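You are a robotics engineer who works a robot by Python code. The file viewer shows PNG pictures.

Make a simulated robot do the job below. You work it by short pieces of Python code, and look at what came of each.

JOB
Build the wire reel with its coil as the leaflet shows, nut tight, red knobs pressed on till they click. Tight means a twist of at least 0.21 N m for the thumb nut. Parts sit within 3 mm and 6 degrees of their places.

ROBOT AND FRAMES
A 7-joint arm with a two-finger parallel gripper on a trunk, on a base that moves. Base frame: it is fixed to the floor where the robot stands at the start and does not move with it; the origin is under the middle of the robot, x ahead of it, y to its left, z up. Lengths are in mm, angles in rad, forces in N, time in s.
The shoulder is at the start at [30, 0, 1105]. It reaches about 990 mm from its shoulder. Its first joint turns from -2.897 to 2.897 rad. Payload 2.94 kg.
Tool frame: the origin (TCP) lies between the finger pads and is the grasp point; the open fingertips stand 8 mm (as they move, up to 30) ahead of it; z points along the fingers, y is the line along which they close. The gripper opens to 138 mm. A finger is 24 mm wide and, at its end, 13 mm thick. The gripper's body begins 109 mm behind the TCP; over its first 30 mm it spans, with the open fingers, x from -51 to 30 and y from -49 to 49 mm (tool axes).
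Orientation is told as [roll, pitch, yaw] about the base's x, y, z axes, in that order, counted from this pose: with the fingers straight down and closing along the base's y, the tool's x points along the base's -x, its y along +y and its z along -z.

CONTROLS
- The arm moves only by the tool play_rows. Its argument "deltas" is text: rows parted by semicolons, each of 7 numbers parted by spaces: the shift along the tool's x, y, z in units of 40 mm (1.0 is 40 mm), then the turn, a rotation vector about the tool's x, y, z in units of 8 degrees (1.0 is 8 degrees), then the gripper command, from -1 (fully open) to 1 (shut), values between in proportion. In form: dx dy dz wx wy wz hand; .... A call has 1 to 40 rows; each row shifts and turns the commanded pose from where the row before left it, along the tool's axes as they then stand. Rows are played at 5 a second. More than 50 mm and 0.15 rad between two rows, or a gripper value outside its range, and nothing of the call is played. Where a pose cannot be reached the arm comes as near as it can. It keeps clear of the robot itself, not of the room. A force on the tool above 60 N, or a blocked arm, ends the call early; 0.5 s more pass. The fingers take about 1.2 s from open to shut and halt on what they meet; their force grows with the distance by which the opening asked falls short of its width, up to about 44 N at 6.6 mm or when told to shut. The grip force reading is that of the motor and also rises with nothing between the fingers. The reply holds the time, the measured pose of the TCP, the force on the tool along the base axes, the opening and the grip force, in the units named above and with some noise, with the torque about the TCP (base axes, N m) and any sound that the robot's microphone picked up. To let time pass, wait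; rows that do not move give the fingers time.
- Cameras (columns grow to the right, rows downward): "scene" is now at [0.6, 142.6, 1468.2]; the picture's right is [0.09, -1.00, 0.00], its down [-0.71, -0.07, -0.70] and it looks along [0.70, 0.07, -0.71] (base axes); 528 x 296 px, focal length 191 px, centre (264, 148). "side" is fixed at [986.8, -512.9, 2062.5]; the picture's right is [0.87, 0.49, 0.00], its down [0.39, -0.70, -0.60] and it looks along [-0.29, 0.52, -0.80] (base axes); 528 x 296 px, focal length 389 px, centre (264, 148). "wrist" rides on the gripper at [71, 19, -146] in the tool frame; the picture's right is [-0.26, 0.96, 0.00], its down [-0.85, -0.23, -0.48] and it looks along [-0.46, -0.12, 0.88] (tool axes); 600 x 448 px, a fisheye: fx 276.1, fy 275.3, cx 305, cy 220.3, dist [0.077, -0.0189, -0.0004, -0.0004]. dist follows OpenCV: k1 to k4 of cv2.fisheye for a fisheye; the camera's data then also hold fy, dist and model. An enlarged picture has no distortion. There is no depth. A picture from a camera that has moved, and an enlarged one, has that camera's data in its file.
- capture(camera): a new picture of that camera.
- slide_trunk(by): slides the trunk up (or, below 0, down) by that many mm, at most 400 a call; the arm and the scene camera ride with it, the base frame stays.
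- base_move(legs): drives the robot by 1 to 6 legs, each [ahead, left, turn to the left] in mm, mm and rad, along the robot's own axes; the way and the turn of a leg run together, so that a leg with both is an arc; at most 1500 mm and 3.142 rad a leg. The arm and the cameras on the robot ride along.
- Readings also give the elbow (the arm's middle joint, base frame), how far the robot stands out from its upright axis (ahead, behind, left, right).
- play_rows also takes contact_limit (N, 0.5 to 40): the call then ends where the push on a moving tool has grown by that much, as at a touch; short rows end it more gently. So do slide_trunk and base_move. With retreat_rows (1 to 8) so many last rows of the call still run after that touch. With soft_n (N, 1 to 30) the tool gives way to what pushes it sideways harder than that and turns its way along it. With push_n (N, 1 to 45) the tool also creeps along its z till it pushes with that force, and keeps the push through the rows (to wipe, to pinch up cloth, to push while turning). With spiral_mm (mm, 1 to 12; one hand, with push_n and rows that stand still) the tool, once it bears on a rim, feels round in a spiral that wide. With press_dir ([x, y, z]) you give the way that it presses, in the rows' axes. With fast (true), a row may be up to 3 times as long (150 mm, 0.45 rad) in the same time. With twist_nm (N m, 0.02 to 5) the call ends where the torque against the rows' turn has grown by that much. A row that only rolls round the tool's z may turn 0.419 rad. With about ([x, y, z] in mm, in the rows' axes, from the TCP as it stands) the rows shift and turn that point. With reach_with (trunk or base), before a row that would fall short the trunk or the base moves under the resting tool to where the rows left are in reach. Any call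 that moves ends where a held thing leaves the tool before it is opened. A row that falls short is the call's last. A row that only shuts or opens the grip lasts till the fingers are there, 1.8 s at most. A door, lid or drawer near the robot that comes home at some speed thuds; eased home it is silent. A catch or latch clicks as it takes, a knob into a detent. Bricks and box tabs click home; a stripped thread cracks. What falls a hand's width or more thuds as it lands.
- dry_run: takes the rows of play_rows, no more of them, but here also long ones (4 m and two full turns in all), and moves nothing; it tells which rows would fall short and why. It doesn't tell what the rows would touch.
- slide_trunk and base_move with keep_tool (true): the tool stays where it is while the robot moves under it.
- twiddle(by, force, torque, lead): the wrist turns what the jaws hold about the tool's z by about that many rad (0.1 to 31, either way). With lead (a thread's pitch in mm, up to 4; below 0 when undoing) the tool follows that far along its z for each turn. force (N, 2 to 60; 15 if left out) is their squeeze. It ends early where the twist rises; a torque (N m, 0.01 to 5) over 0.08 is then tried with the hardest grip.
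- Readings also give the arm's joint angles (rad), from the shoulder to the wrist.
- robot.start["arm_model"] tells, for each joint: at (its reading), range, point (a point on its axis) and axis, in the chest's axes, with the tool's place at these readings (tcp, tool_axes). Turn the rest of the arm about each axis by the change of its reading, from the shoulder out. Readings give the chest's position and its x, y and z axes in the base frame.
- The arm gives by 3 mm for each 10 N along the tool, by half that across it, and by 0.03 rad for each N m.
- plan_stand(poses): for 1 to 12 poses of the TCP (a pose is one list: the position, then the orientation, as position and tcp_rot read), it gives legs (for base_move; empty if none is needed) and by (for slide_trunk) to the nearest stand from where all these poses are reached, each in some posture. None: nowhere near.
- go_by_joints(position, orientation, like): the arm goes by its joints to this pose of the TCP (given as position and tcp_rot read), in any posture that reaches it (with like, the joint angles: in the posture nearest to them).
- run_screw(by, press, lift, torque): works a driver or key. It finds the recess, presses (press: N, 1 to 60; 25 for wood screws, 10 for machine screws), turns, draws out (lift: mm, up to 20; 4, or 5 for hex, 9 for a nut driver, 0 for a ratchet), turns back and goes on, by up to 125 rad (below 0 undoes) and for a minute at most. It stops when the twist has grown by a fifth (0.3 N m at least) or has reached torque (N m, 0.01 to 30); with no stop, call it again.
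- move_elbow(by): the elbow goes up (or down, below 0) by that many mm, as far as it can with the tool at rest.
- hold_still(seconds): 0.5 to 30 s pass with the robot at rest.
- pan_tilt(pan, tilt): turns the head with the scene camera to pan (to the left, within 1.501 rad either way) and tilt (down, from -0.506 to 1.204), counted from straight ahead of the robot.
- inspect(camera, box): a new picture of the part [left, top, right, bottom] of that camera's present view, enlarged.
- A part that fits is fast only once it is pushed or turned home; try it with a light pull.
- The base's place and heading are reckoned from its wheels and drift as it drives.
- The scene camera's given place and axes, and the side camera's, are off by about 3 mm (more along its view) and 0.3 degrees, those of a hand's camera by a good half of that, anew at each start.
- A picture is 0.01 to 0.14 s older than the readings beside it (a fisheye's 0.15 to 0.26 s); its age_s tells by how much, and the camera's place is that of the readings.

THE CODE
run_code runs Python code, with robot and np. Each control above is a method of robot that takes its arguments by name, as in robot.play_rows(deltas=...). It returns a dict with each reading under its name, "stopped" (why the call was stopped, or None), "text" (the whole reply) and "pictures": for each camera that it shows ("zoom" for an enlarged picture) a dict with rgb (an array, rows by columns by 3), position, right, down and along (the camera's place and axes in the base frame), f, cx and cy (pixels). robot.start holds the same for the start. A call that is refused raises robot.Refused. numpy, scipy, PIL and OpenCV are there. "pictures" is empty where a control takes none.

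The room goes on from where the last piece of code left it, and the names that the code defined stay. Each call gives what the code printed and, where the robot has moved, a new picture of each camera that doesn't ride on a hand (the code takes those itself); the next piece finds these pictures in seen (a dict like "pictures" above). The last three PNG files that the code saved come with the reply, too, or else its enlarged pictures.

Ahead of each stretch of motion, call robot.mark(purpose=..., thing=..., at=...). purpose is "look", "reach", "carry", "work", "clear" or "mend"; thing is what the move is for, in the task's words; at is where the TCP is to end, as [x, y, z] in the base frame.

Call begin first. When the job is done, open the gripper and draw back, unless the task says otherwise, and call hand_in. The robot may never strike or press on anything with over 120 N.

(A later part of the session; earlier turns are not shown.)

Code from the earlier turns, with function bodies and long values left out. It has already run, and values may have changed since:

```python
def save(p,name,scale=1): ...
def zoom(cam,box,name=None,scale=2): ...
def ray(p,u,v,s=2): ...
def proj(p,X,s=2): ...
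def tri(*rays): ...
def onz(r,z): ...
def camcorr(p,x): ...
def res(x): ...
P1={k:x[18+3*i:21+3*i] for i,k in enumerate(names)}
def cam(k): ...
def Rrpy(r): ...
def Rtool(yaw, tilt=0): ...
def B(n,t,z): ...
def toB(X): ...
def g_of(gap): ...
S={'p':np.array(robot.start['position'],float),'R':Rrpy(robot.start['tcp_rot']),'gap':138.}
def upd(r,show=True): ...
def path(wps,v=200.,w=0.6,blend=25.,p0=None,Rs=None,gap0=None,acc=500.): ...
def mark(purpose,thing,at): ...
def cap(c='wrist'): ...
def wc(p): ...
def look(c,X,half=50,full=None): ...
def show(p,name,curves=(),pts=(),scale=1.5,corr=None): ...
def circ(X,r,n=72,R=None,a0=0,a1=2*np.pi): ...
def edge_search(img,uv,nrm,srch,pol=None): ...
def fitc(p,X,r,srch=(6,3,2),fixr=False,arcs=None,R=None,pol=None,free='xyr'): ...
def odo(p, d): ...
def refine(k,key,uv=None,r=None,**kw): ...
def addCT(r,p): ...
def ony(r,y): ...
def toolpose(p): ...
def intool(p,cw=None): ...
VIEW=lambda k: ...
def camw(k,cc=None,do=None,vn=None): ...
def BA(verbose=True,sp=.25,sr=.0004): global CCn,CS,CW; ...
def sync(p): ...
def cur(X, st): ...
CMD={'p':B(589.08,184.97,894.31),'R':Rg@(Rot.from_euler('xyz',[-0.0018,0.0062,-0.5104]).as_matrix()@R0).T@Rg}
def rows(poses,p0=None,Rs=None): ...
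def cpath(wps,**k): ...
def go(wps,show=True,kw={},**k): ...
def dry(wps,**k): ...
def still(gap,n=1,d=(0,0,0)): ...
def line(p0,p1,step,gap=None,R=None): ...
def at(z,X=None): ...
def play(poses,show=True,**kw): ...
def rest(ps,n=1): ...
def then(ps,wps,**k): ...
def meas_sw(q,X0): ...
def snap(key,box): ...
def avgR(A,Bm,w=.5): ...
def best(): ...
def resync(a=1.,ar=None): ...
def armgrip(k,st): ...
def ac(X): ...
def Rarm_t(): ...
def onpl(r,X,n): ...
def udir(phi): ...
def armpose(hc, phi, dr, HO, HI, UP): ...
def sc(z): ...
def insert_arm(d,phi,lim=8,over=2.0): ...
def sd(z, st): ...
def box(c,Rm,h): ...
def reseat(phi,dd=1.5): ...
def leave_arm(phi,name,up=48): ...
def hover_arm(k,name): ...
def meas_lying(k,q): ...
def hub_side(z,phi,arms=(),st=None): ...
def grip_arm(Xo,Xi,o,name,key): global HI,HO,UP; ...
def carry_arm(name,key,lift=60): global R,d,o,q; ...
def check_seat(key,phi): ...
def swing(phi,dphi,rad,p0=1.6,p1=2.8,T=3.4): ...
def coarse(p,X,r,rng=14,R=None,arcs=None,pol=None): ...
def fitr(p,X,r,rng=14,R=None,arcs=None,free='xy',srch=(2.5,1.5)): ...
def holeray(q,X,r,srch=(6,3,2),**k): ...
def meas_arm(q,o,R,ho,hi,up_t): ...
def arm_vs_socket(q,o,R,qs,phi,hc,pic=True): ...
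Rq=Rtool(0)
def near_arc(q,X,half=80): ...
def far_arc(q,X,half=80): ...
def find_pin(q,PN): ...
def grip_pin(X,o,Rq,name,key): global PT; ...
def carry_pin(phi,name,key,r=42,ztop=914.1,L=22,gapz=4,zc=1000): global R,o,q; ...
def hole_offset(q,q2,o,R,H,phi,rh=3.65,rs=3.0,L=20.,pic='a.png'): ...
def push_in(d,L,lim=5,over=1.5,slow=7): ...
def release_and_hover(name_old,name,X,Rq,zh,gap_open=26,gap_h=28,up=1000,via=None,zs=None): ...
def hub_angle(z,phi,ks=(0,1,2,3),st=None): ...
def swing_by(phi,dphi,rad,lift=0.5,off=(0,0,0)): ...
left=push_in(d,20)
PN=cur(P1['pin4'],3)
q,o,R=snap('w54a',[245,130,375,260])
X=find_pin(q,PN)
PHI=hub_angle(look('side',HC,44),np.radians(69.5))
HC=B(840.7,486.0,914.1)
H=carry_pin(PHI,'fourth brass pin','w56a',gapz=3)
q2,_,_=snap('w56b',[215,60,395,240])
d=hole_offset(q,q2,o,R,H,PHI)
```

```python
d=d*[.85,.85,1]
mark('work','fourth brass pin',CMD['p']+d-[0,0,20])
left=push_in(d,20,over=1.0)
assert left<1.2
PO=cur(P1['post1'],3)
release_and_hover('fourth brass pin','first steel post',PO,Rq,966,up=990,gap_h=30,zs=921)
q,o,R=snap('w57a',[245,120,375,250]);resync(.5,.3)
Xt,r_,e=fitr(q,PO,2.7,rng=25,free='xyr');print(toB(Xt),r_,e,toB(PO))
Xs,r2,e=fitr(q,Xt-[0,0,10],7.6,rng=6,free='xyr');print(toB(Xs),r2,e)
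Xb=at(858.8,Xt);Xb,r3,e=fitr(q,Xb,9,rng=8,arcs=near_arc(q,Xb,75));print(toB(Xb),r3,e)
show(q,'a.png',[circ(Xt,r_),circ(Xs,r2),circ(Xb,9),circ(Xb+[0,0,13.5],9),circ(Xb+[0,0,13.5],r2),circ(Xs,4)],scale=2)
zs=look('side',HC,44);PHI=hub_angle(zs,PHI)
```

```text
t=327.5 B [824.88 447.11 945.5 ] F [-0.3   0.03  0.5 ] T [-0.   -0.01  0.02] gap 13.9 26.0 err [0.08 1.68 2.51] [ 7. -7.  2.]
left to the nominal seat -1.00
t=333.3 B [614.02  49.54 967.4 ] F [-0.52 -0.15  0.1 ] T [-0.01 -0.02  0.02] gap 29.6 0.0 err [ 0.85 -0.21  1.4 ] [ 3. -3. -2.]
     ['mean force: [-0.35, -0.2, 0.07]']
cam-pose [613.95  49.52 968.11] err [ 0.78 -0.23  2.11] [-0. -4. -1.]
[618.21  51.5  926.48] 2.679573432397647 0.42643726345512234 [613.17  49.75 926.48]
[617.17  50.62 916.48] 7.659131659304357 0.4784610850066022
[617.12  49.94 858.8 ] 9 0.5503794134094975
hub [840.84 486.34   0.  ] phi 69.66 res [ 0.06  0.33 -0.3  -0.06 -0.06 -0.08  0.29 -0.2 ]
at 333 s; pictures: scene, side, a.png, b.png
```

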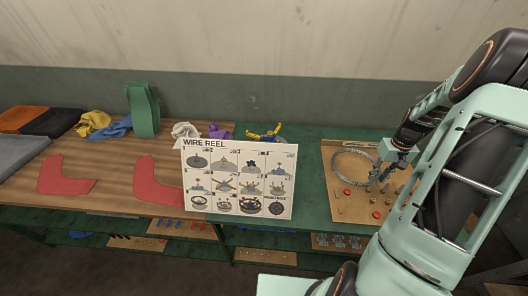

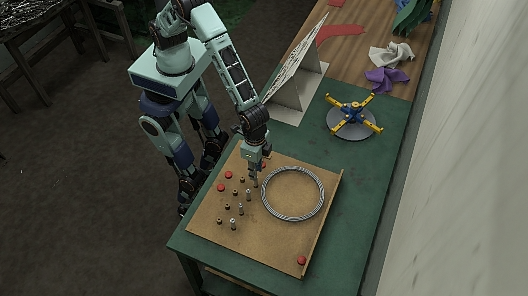

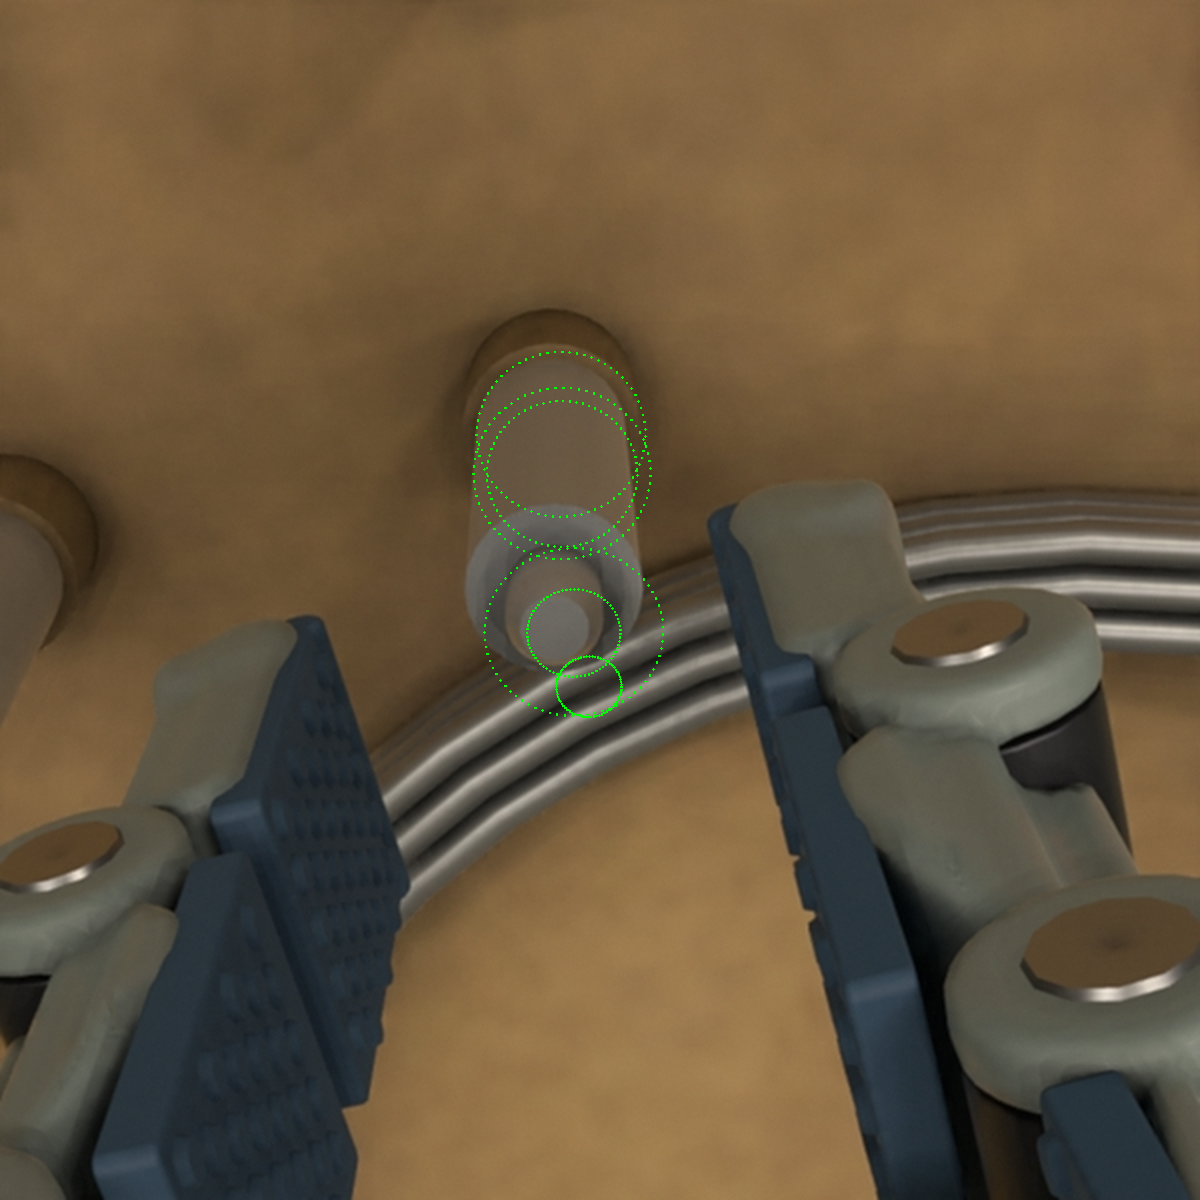

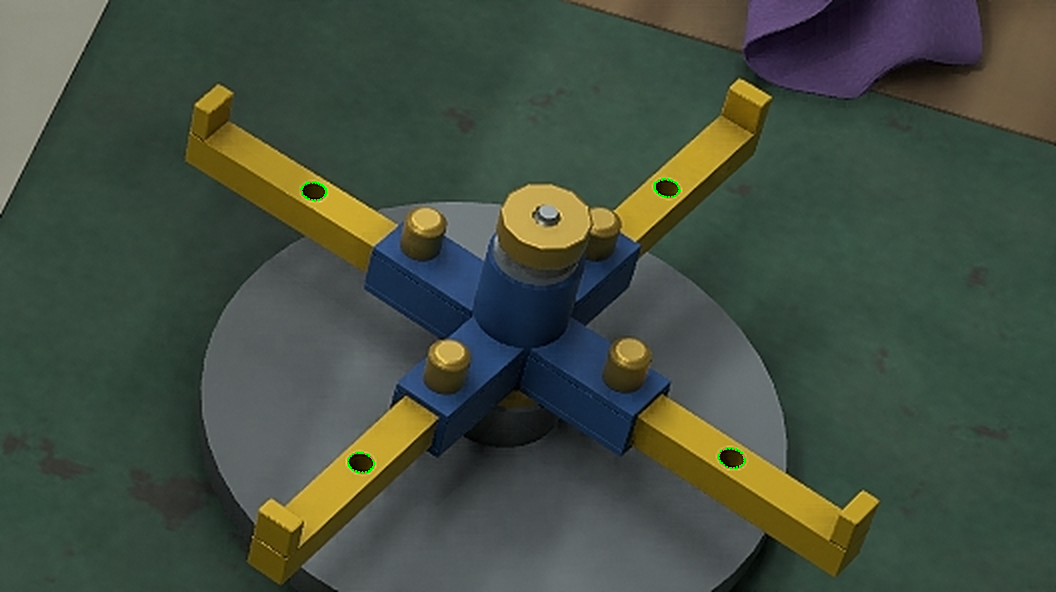

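```python
Xb=at(858.8,PO);Xb,r3,e=fitr(q,Xb,9,rng=14,arcs=near_arc(q,Xb,75));print('base',toB(Xb),r3,e)
Xt,r_,e=fitc(q,at(926.4,Xb),2.7,srch=(3,2));print('top',toB(Xt),r_,e)
Xs,r2,e=fitc(q,at(916.4,Xb),7.5,srch=(3,2));print('shoulder',toB(Xs),r2,e)
Xq,r4,e=fitc(q,at(916.4,Xb),4,srch=(3,2),arcs=near_arc(q,Xb,90));print('stud foot',toB(Xq),r4,e)
Xl,r5,e=fitc(q,at(872.3,Xb),7.5,srch=(3,2),arcs=near_arc(q,Xb,75),free='xy');print('body foot',toB(Xl),r5,e)
Xr,r6,e=fitc(q,at(872.3,Xb),9,srch=(3,2),arcs=near_arc(q,Xb,75),free='xy');print('rim',toB(Xr),r6,e)
show(q,'a.png',[circ(Xt,r_),circ(Xs,r2),circ(Xb,9),circ(Xr,9),circ(Xl,r5),circ(Xq,r4)],scale=2)
```

```text
base [612.39  50.03 858.8 ] 9 0.09340611027815487
top [612.55  50.08 926.4 ] 2.8105919546383697 0.14390372980958563
shoulder [612.89  49.97 916.4 ] 7.55038217178692 0.1324176504893014
stud foot [612.81  50.   916.4 ] 3.989348754403162 0.1637739071735789
body foot [612.58  49.99 872.3 ] 7.5 0.1060763047316805
rim [612.51  50.03 872.3 ] 9 0.11763996713376593
at 333 s; pictures: a.png
```

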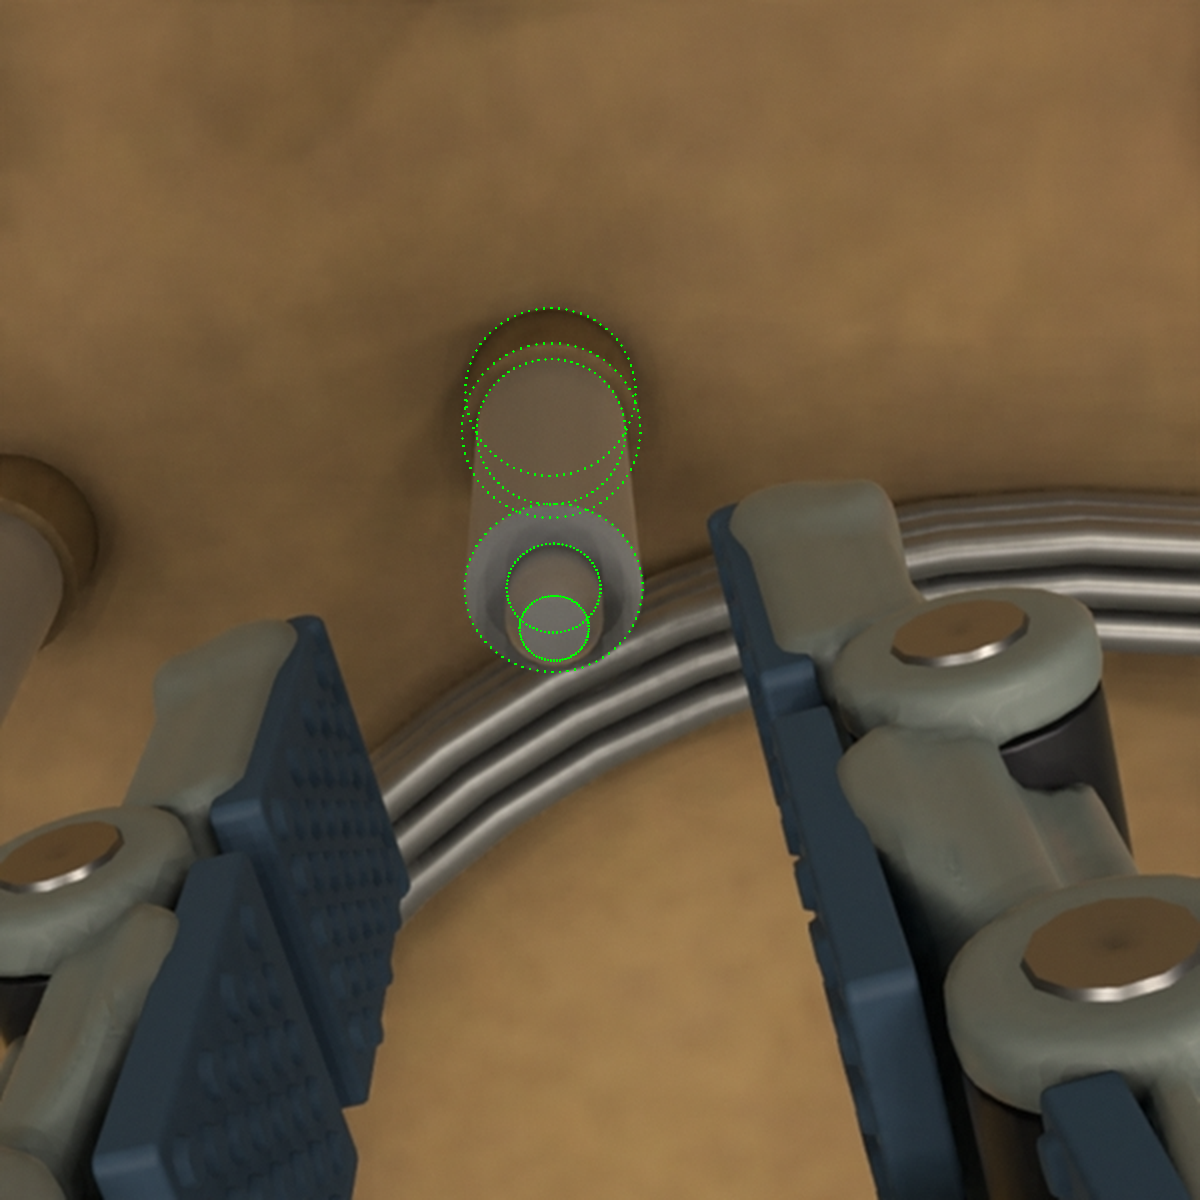

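```python
def find_post(q,PO):
    Xb=at(858.8,PO);Xb,_,e=fitr(q,Xb,9,rng=16,arcs=near_arc(q,Xb,75))
    Xs,_,e2=fitc(q,at(917.3,Xb),7.5,srch=(4,2),free='xy')
    print('post base',toB(Xb),round(e,2),'shoulder',toB(Xs),round(e2,2));assert np.linalg.norm((Xb-PO)[:2])<4
    return (Xb+Xs)/2
def grip_post(X,o,Rq,name,key):
    global PT,PTOP
    tgt=CMD['p']+(X-o)*[1,1,0];tgt[2]=920
    mark('reach',name,tgt)
    play(cpath([(tgt,Rq,25)],v=110)+[(tgt,Rq,g) for g in(18,12,7,7,7)])
    q,o,R=snap(key,[263,150,353,240]);resync(.3,.15);p,_=best()
    zt=(p[2]*2+CMD['p'][2])/3
    X0=o+R@[0,0,zt-872.3];Xh,_,e=fitr(q,X0,7.5,rng=16,arcs=near_arc(q,X0,55));PT=R.T@(Xh-o)
    X1=o+R@[PT[0],0,zt-917.3];Xs,_,e2=fitr(q,X1,7.5,rng=6,arcs=near_arc(q,X1,50)+far_arc(q,X1,40));PTOP=R.T@(Xs-o)
    X2=o+R@[PT[0],0,zt-926.4];Xt,r_,e3=fitr(q,X2,2.8,rng=6,free='xyr')
    print('body foot in tool',PT,round(e,2),'shoulder',PTOP,round(e2,2),'tip',R.T@(Xt-o),round(r_,2),round(e3,2))
    show(q,'a.png',[circ(Xh,7.5),circ(Xs,7.5),circ(Xt,r_)],scale=1.5)
grip_post((Xb+Xt)/2,o,Rq,'first steel post','w58a')
assert 14<S['r']['finger_gap']<16
H=carry_pin(PHI-np.pi/2,'first steel post','w59a',r=86,ztop=909.6,L=13,gapz=7,zc=1005)
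show(q,'b.png',[circ(H,4.26),circ(o+R@PT,7.5),circ(o+R@(PT+[0,0,12]),4)],scale=2)
show(look('side',H+[0,0,10],44),'c.png',scale=2)
```

```text
t=336.1 B [614.18  51.03 918.5 ] F [-0.47  0.35 -0.9 ] T [0.01 0.02 0.01] gap 15.3 38.1 err [ 2.07  0.86 -1.5 ] [ 3. -3. -2.]
     ['mean force: [0.05, -0.17, 0.1]']
cam-pose [613.28  50.39 919.64] err [ 1.18  0.22 -0.36] [-1. -2. -1.]
body foot in tool [ 1.02 -0.16 46.99] 0.19 shoulder [1.21 0.08 1.99] 0.24 tip [ 1.26  0.14 -7.11] 2.8 0.12
t=340.6 B [760.12 516.19 978.5 ] F [-0.66  0.47 -1.9 ] T [-0.   -0.01  0.03] gap 15.3 37.6 err [-0.96  0.51  1.91] [ 9. -7.  5.]
     ['mean force: [-0.04, 0.16, -0.61]']
cam-pose [761.48 515.3  977.72] err [ 0.4  -0.38  1.13] [ 6. -4.  4.]
at 341 s; pictures: scene, side, a.png, b.png, c.png
```

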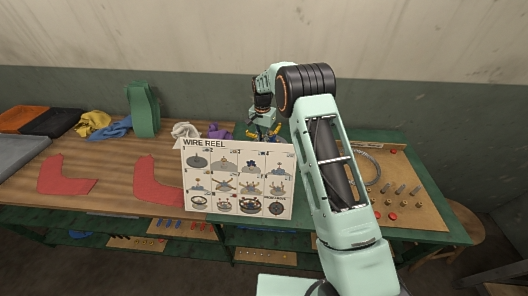

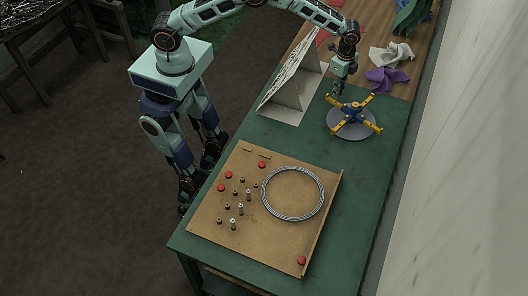

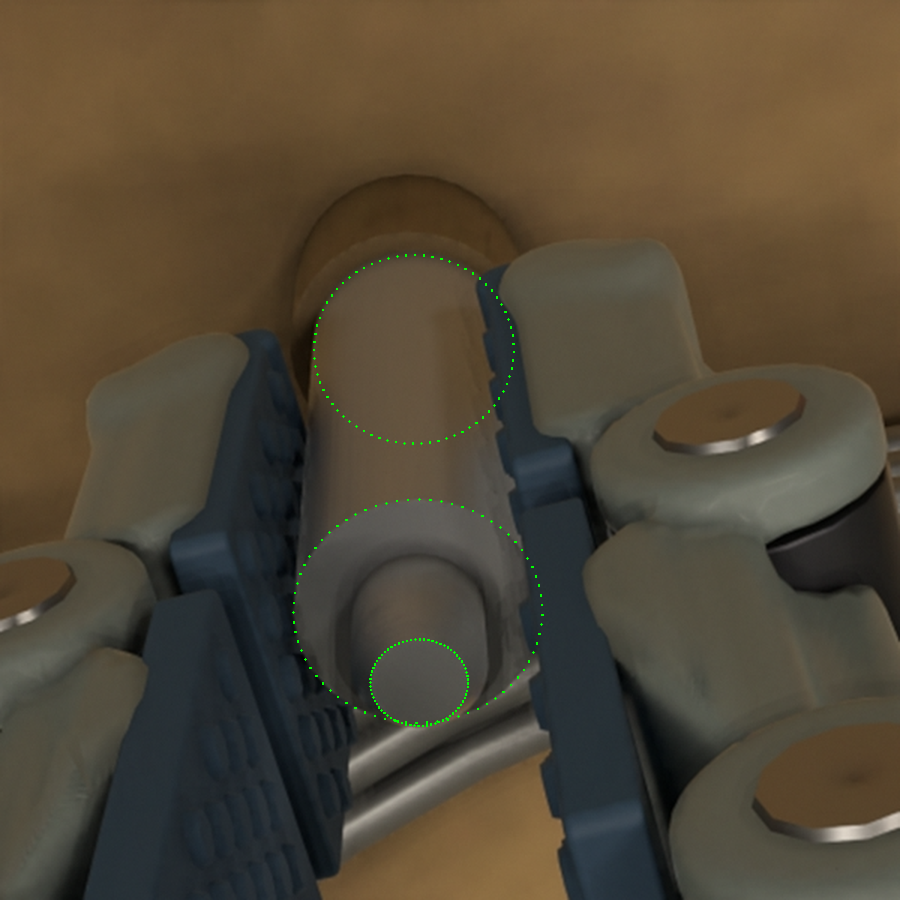

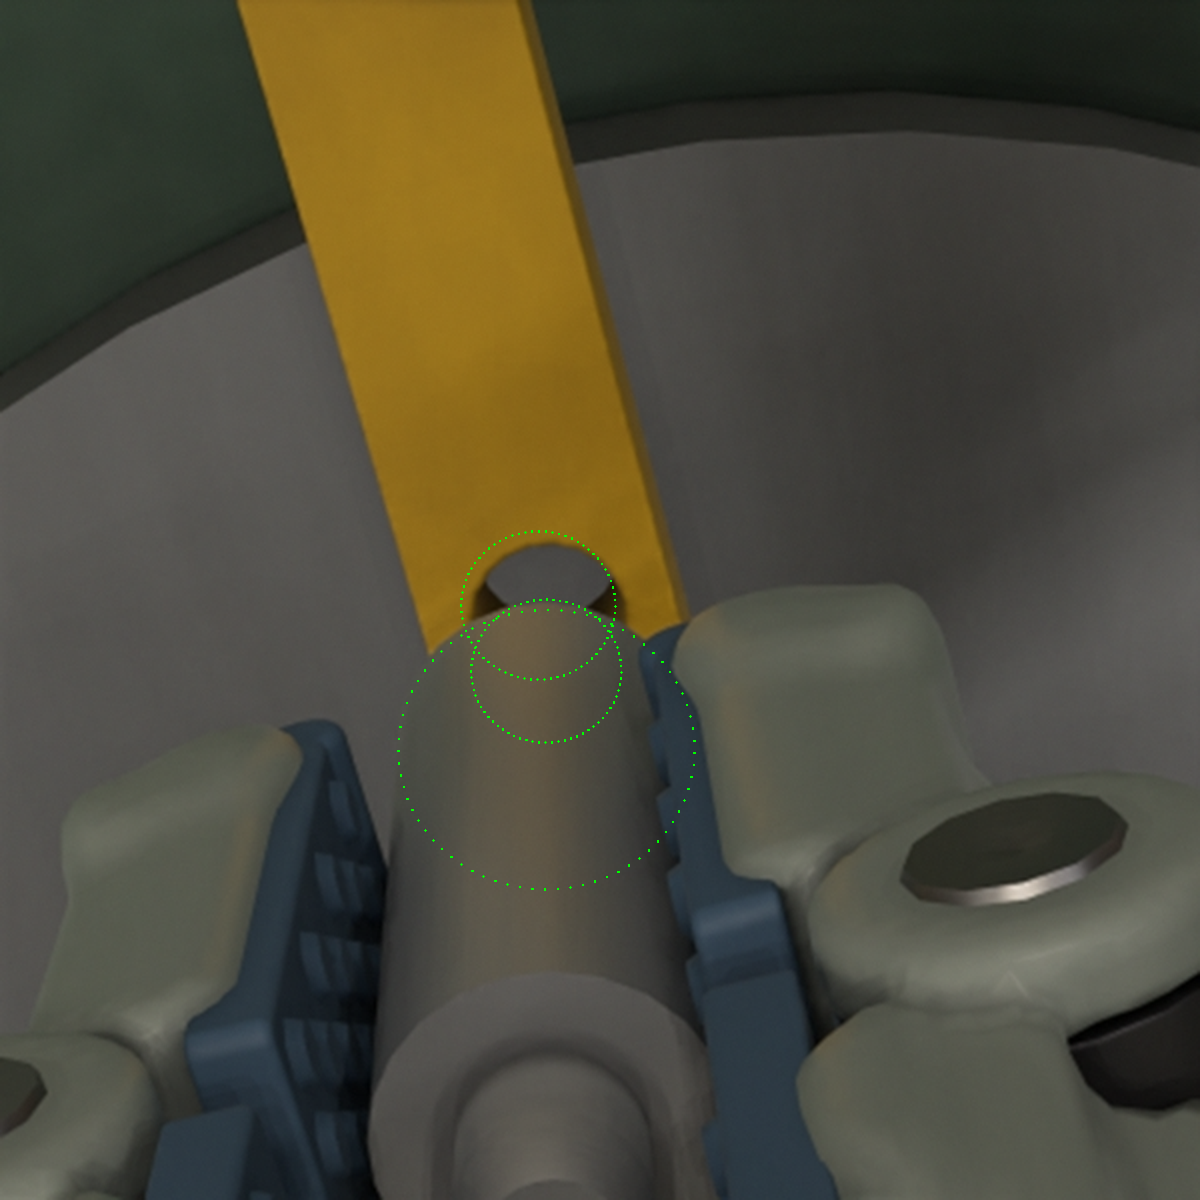

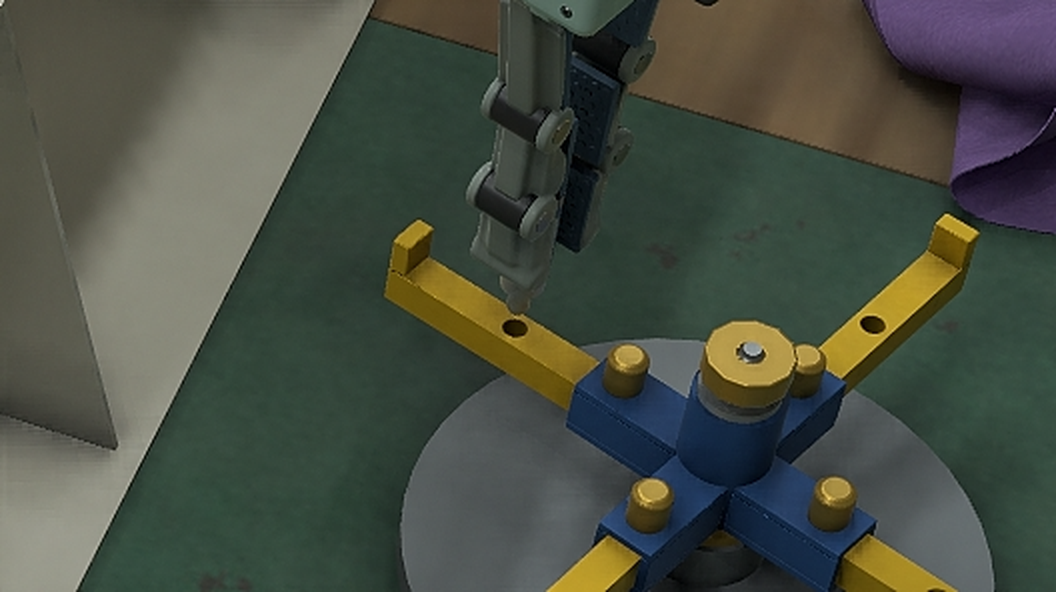

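```python
def post_offset(q,o,R,H,L=12.):
    p,_=best();dz=o[2]-(p[2]*2+CMD['p'][2]+.8)/3     # camera's own height error
    Hh=H+[0,0,dz];Xh,_,e=fitr(q,Hh,4.26,rng=30,arcs=near_arc(q,Hh,75))
    X0=o+R@PT;Xf,_,e2=fitc(q,X0,7.5,srch=(3,2),R=R@np.diag([1,-1,-1.]),arcs=[(-75,-30),(20,45)],free='xy')
    tip=o+R@(PT+[0,0,L]);d=Xh-tip
    print('res',round(e,2),round(e2,2),'hole',toB(Xh),'foot now',R.T@(Xf-o),'move',toB(d))
    show(q,'a.png',[circ(Xh,4.26),circ(Xf,7.5)],scale=1.5);return d
H[2]=909.3
d=post_offset(q,o,R,H)
assert np.linalg.norm(d[:2])<3
mark('work','first steel post',CMD['p']+d-[0,0,12])
left=push_in(d*[.9,.9,1],12,lim=6)
q,o,R=snap('w60a',[263,135,353,225]);show(q,'b.png',scale=1.5)
show(look('side',H+[0,0,10],44),'c.png',scale=2)
```

```text
res 0.09 0.24 hole [761.02 515.89 909.15] foot now [ 1.35 -0.11 46.99] move [ 0.29  0.03 -9.58]
t=343.4 B [760.18 516.79 955.3 ] F [-0.09  0.11  0.9 ] T [ 0.02 -0.02  0.01] gap 15.3 38.7 err [-1.16  1.08  1.79] [5. 2. 6.]
left to the nominal seat -1.50
cam-pose [760.99 515.87 956.34] err [-0.34  0.16  2.84] [3. 2. 3.]
at 343 s; pictures: scene, side, a.png, b.png, c.png
```

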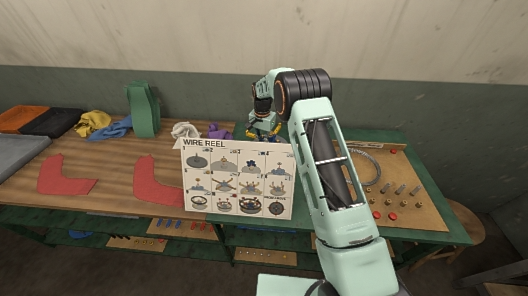

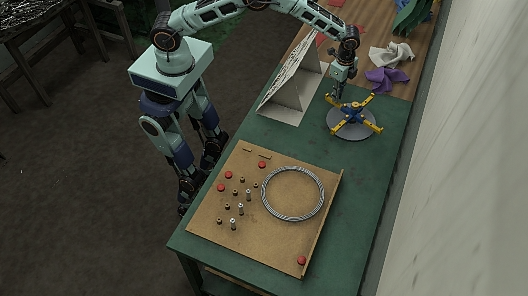

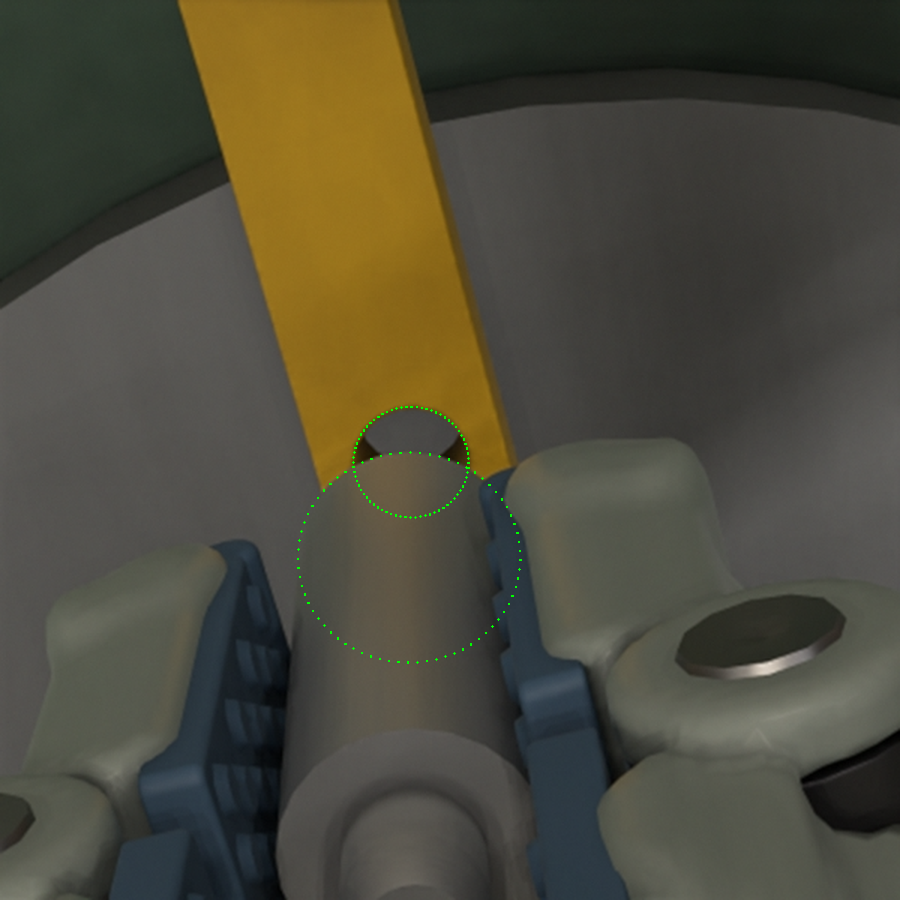

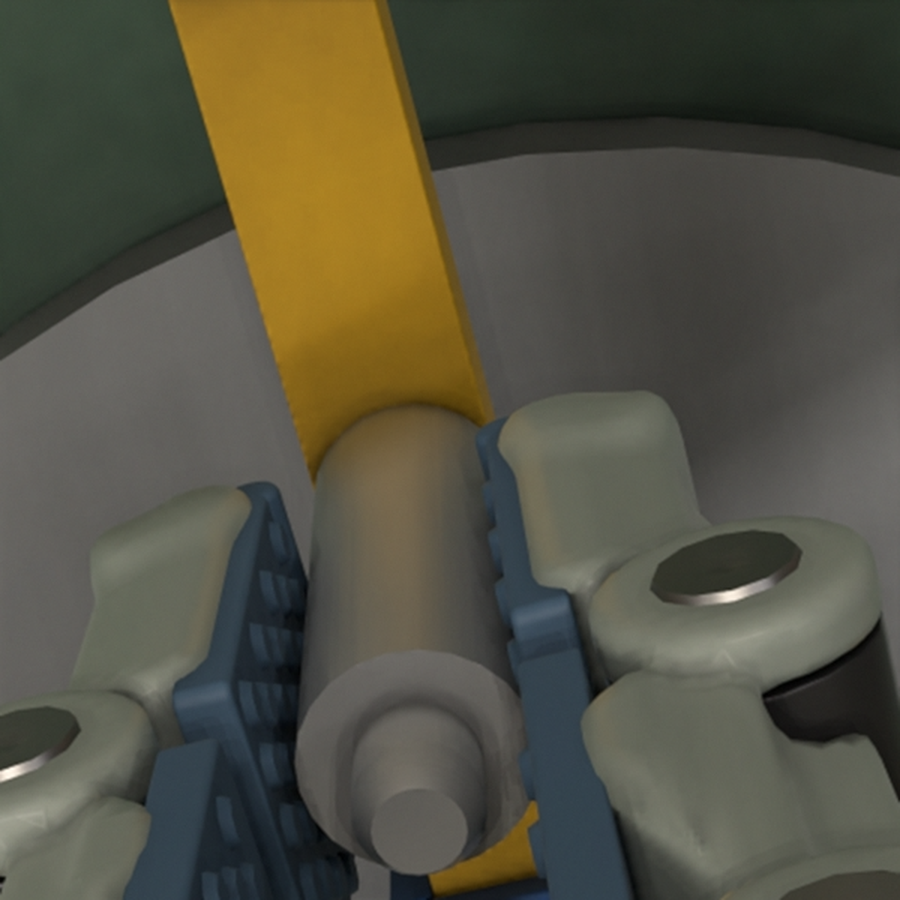

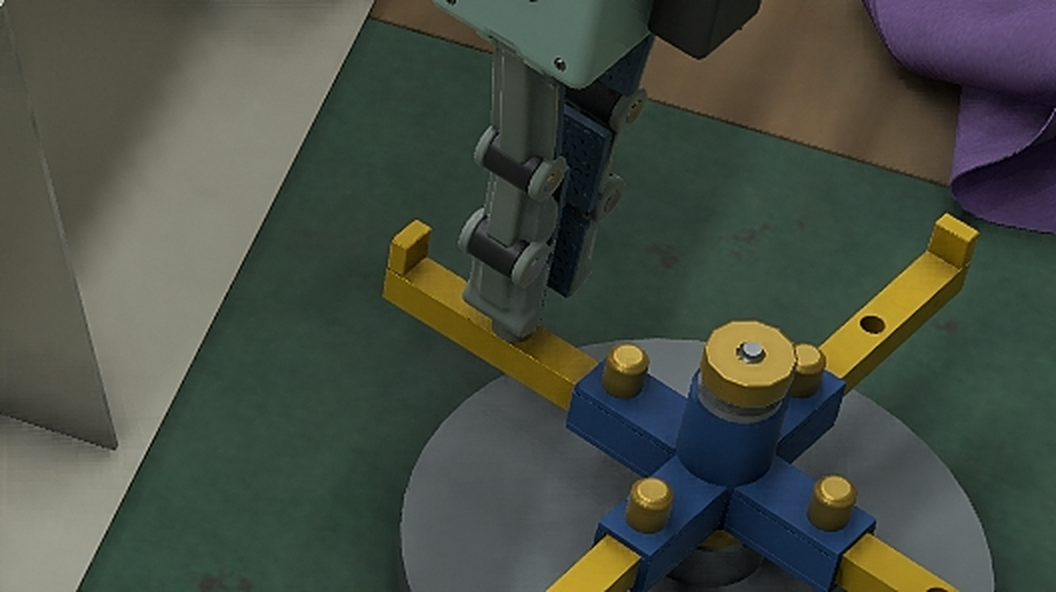

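```python
def fetch_post(k,old,name,n,ks,phi0):
    global q,o,R,H,PHI,d
    PO=cur(P1['post%d'%k],3)
    release_and_hover(old,name,PO,Rq,966,up=1005,gap_open=28,gap_h=30,zs=920)
    q,o,R=snap('w%da'%n,[245,120,375,250]);resync(.5,.2)
    X=find_post(q,PO)
    grip_post(X,o,Rq,name,'w%da'%(n+1));assert 14<S['r']['finger_gap']<16
    PHI=hub_angle(look('side',HC,44),phi0,ks)
    H=carry_pin(PHI,name,'w%da'%(n+2),r=86,ztop=909.3,L=12,gapz=8,zc=1000)
    d=post_offset(q,o,R,H)
fetch_post(2,'first steel post','second steel post',61,(0,1,2),PHI)
```

```text
t=348.9 B [613.82 -10.04 966.5 ] F [ 0.88 -0.29 -0.1 ] T [ 0.    0.01 -0.01] gap 28.7 0.2 err [0.49 0.41 0.5 ] [ 1. -5. -1.]
     ['mean force: [-0.11, -0.18, -0.25]']
cam-pose [614.43 -10.67 967.26] err [ 1.11 -0.22  1.26] [-2. -5. -3.]
post base [611.68  -9.72 858.8 ] 0.09 shoulder [611.87  -9.62 917.3 ] 0.11
t=351.5 B [611.08  -9.26 920.  ] F [ 0.5  -0.05 -0.1 ] T [ 0.03 -0.    0.01] gap 15.4 35.5 err [0.01 0.14 0.  ] [ 1.  4. -1.]
     ['mean force: [0.24, 0.13, 0.2]']
cam-pose [610.96  -8.43 920.25] err [-0.11  0.98  0.25] [ 1.  3. -2.]
body foot in tool [-1.93 -0.16 47.79] 0.28 shoulder [-1.73  0.06  2.79] 0.23 tip [-1.69  0.14 -6.3 ] 2.81 0.09
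hub [840.9  486.27   0.  ] phi 69.67 res [ 0.2   0.23 -0.17 -0.11 -0.04 -0.12]
t=356.2 B [809.84 404.81 978.  ] F [-0.22 -0.18 -1.  ] T [ 0.04 -0.   -0.02] gap 15.4 35.8 err [-0.15  1.2   0.91] [2. 7. 1.]
     ['mean force: [-0.01, -0.04, -0.64]']
cam-pose [809.43 404.25 977.75] err [-0.56  0.65  0.67] [ 1.  2. -0.]
res 0.09 0.18 hole [810.47 405.62 909.17] foot now [-1.76 -0.22 47.79] move [ 0.33 -0.42 -8.79]
at 356 s; pictures: scene, side, b.png, a.png
```

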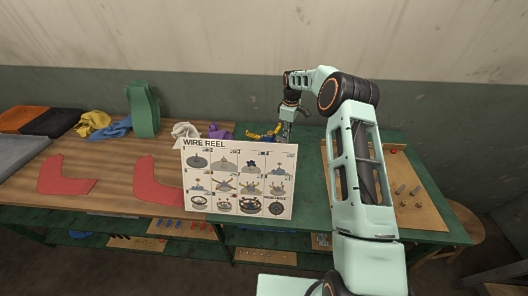

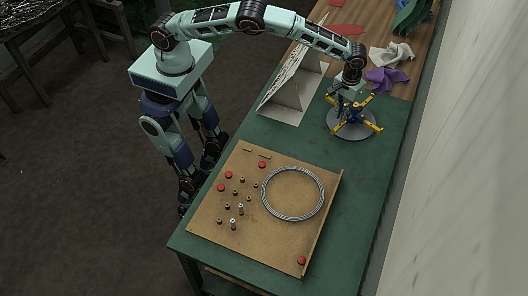

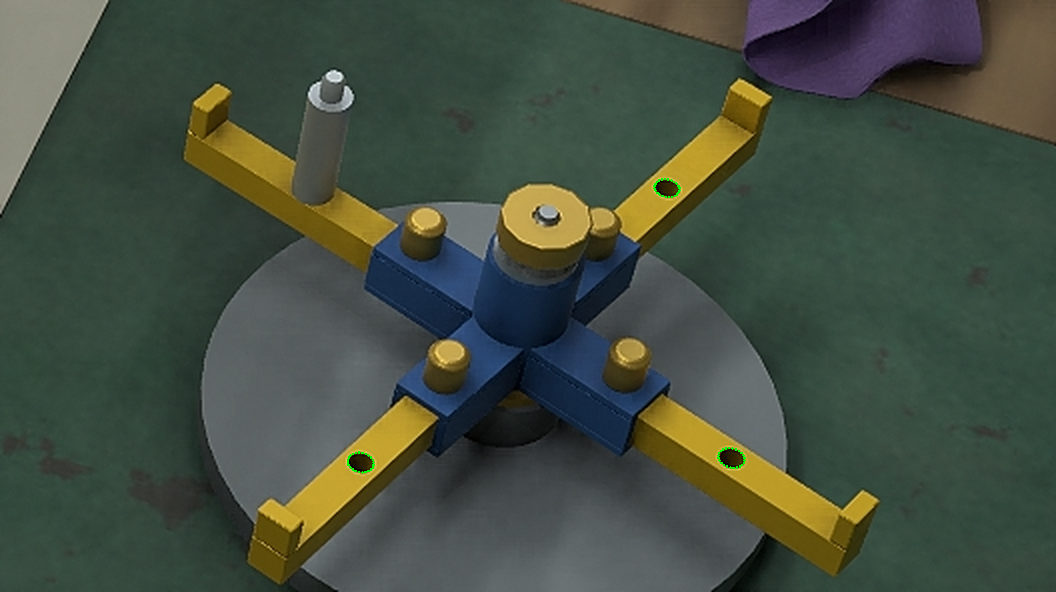

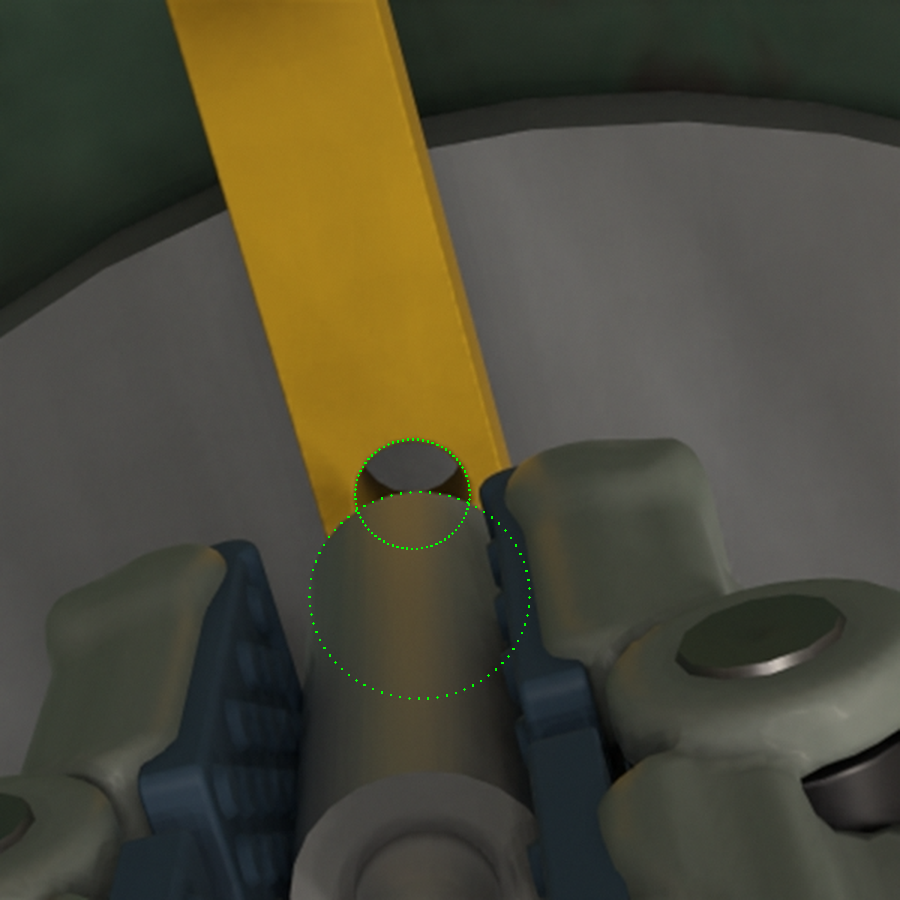

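```python
mark('work','second steel post',CMD['p']+d-[0,0,12])
left=push_in(d*[.9,.9,1],12,lim=6);assert left<1.0
swing_by(PHI,np.radians(69.5)-np.pi/2-PHI,86)
show(look('side',HC+[0,0,15],44),'c.png',scale=2)
```

```text
t=359.0 B [809.62 403.62 956.6 ] F [0.23 0.28 0.3 ] T [-0.01  0.   -0.01] gap 15.4 35.6 err [-0.67  0.39  1.81] [4. 4. 1.]
left to the nominal seat -1.50
t=362.9 B [759.04 516.4  956.5 ] F [-0.18  0.22  0.5 ] T [-0.02  0.01 -0.03] gap 15.4 35.1 err [ 0.34 -0.17  1.21] [-3.  6.  3.]
at 363 s; pictures: scene, side, c.png
```

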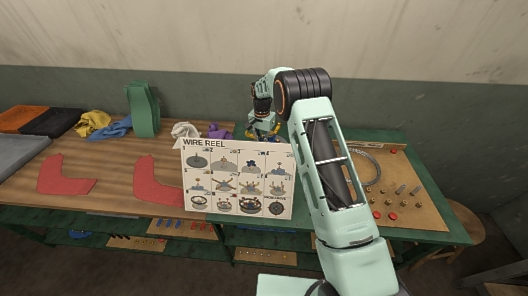

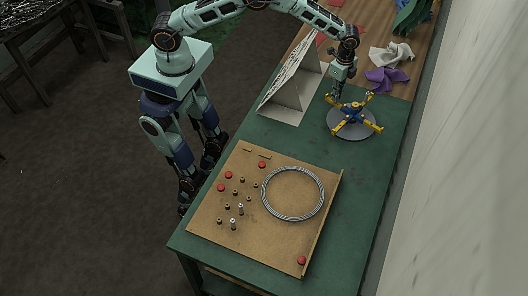

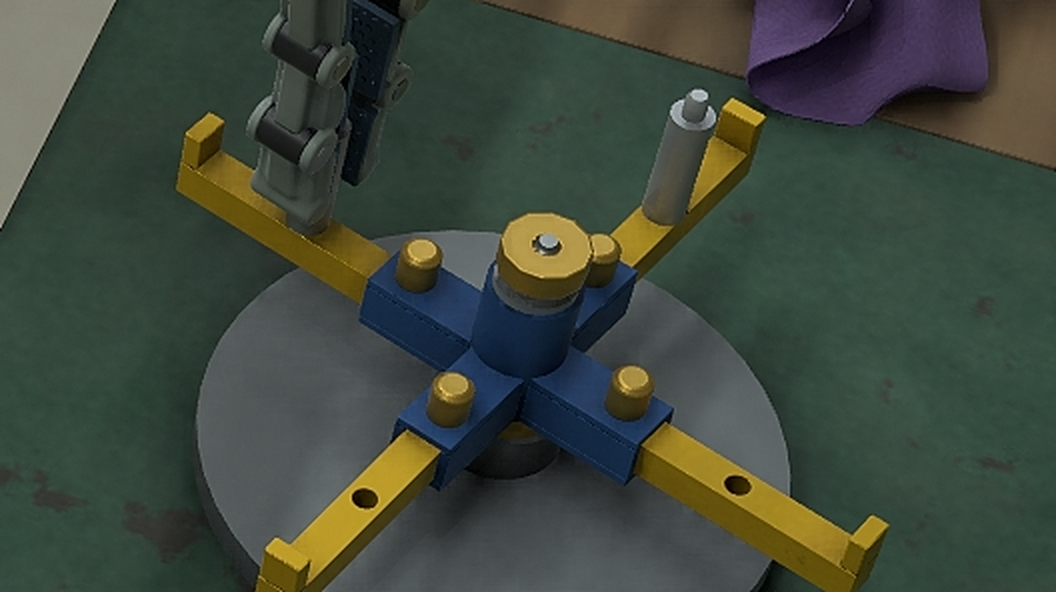

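```python
fetch_post(3,'second steel post','third steel post',64,(0,1),np.radians(69.8))
```

```text
t=369.0 B [612.34 -71.2  965.8 ] F [-0.32  0.84  0.5 ] T [-0.04 -0.01  0.04] gap 28.7 0.0 err [-0.97 -0.8  -0.2 ] [ 4.  1. -3.]
     ['mean force: [0.19, 0.06, -0.18]']
cam-pose [614.03 -71.43 967.3 ] err [ 0.71 -1.03  1.3 ] [ 0. -0. -2.]
post base [612.07 -70.31 858.8 ] 0.09 shoulder [612.28 -70.17 917.3 ] 0.1
t=371.6 B [611.23 -68.28 920.9 ] F [ 0.06 -0.41  0.1 ] T [0.   0.02 0.01] gap 15.1 35.5 err [-0.17  1.39  0.9 ] [ 4.  2. -3.]
     ['mean force: [-0.28, 0.21, 0.08]']
cam-pose [611.88 -69.46 921.74] err [0.49 0.21 1.74] [ 1.  2. -5.]
body foot in tool [-0.35 -0.54 48.71] 0.23 shoulder [-0.02  0.18  3.71] 0.21 tip [ 0.02  0.3  -5.39] 2.8 0.08
hub [840.54 486.36   0.  ] phi 71.42 res [ 0.09  0.05 -0.09 -0.05]
t=376.3 B [810.22 405.57 978.8 ] F [-0.47  0.35  0.1 ] T [-0.01  0.03  0.  ] gap 14.9 34.3 err [-2.45  1.25  0.79] [2. 0. 2.]
     ['mean force: [0.19, 0.1, -0.84]']
cam-pose [810.6  404.95 978.19] err [-2.07  0.63  0.18] [ 2. -4.  2.]
res 0.06 0.13 hole [812.83 404.97 908.89] foot now [-0.08 -0.26 48.71] move [ 1.34 -0.26 -8.59]
at 376 s; pictures: scene, side, b.png, a.png
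```

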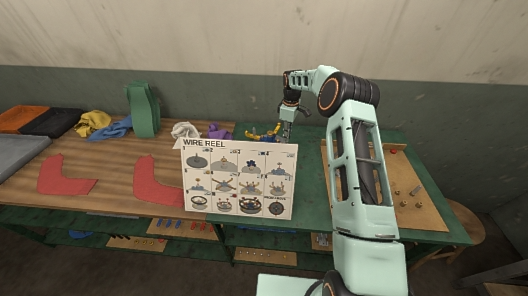

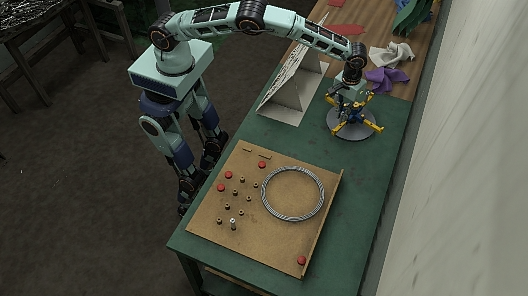

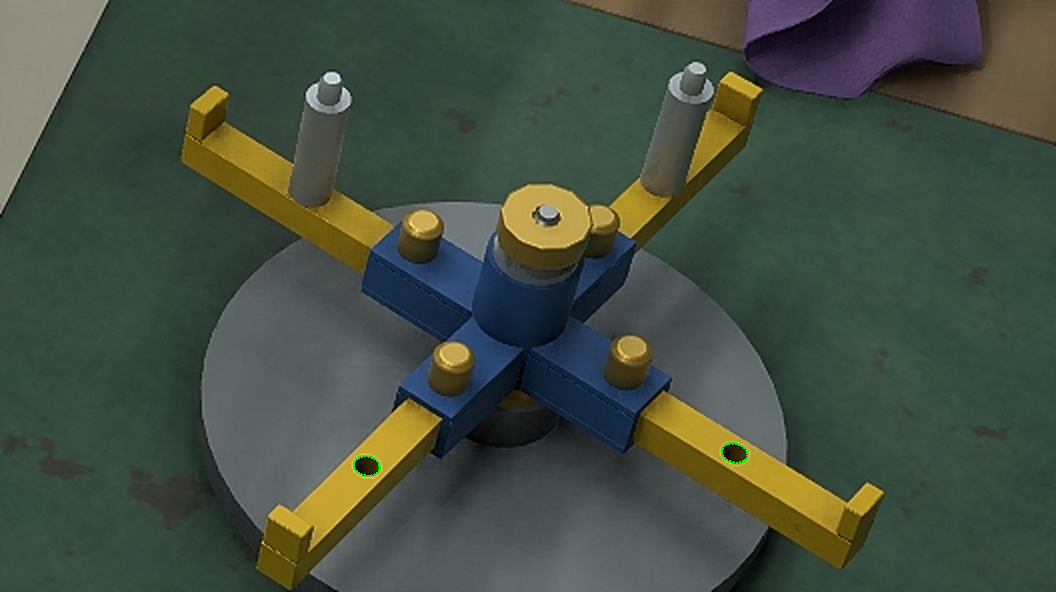

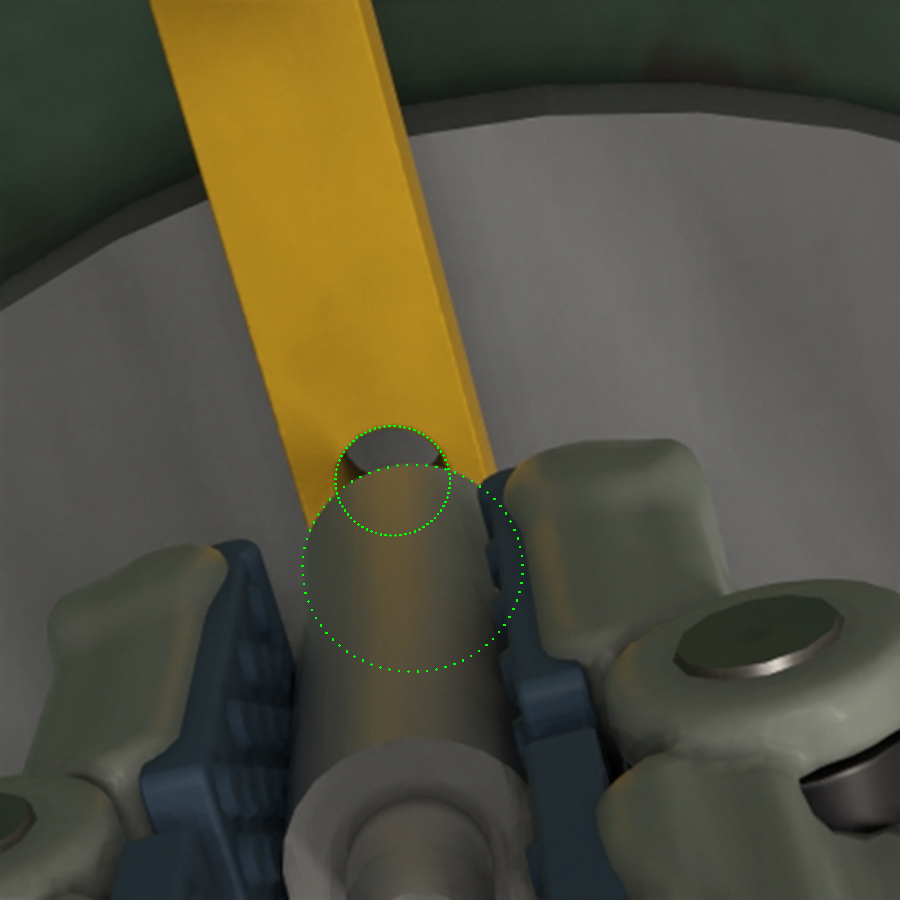

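```python
d=d+B(.26,-.09,0)
mark('work','third steel post',CMD['p']+d-[0,0,12])
left=push_in(d*[.9,.9,1],12,lim=6);assert left<1.0
swing_by(PHI,np.radians(68)-np.pi/2-PHI,86)
show(look('side',HC+[0,0,15],44),'c.png',scale=2)
```

```text
t=379.2 B [814.28 403.96 957.2 ] F [1.23 0.28 2.2 ] T [ 0.03 -0.    0.  ] gap 14.9 34.5 err [ 0.16 -0.06  1.28] [ 3. -2.  2.]
left to the nominal seat -1.50
t=383.4 B [760.93 519.22 957.6 ] F [-1.38  0.24  2.2 ] T [-0.01  0.02 -0.06] gap 14.9 34.0 err [-1.36  0.69  1.18] [-3.  6.  1.]
at 383 s; pictures: scene, side, c.png
```

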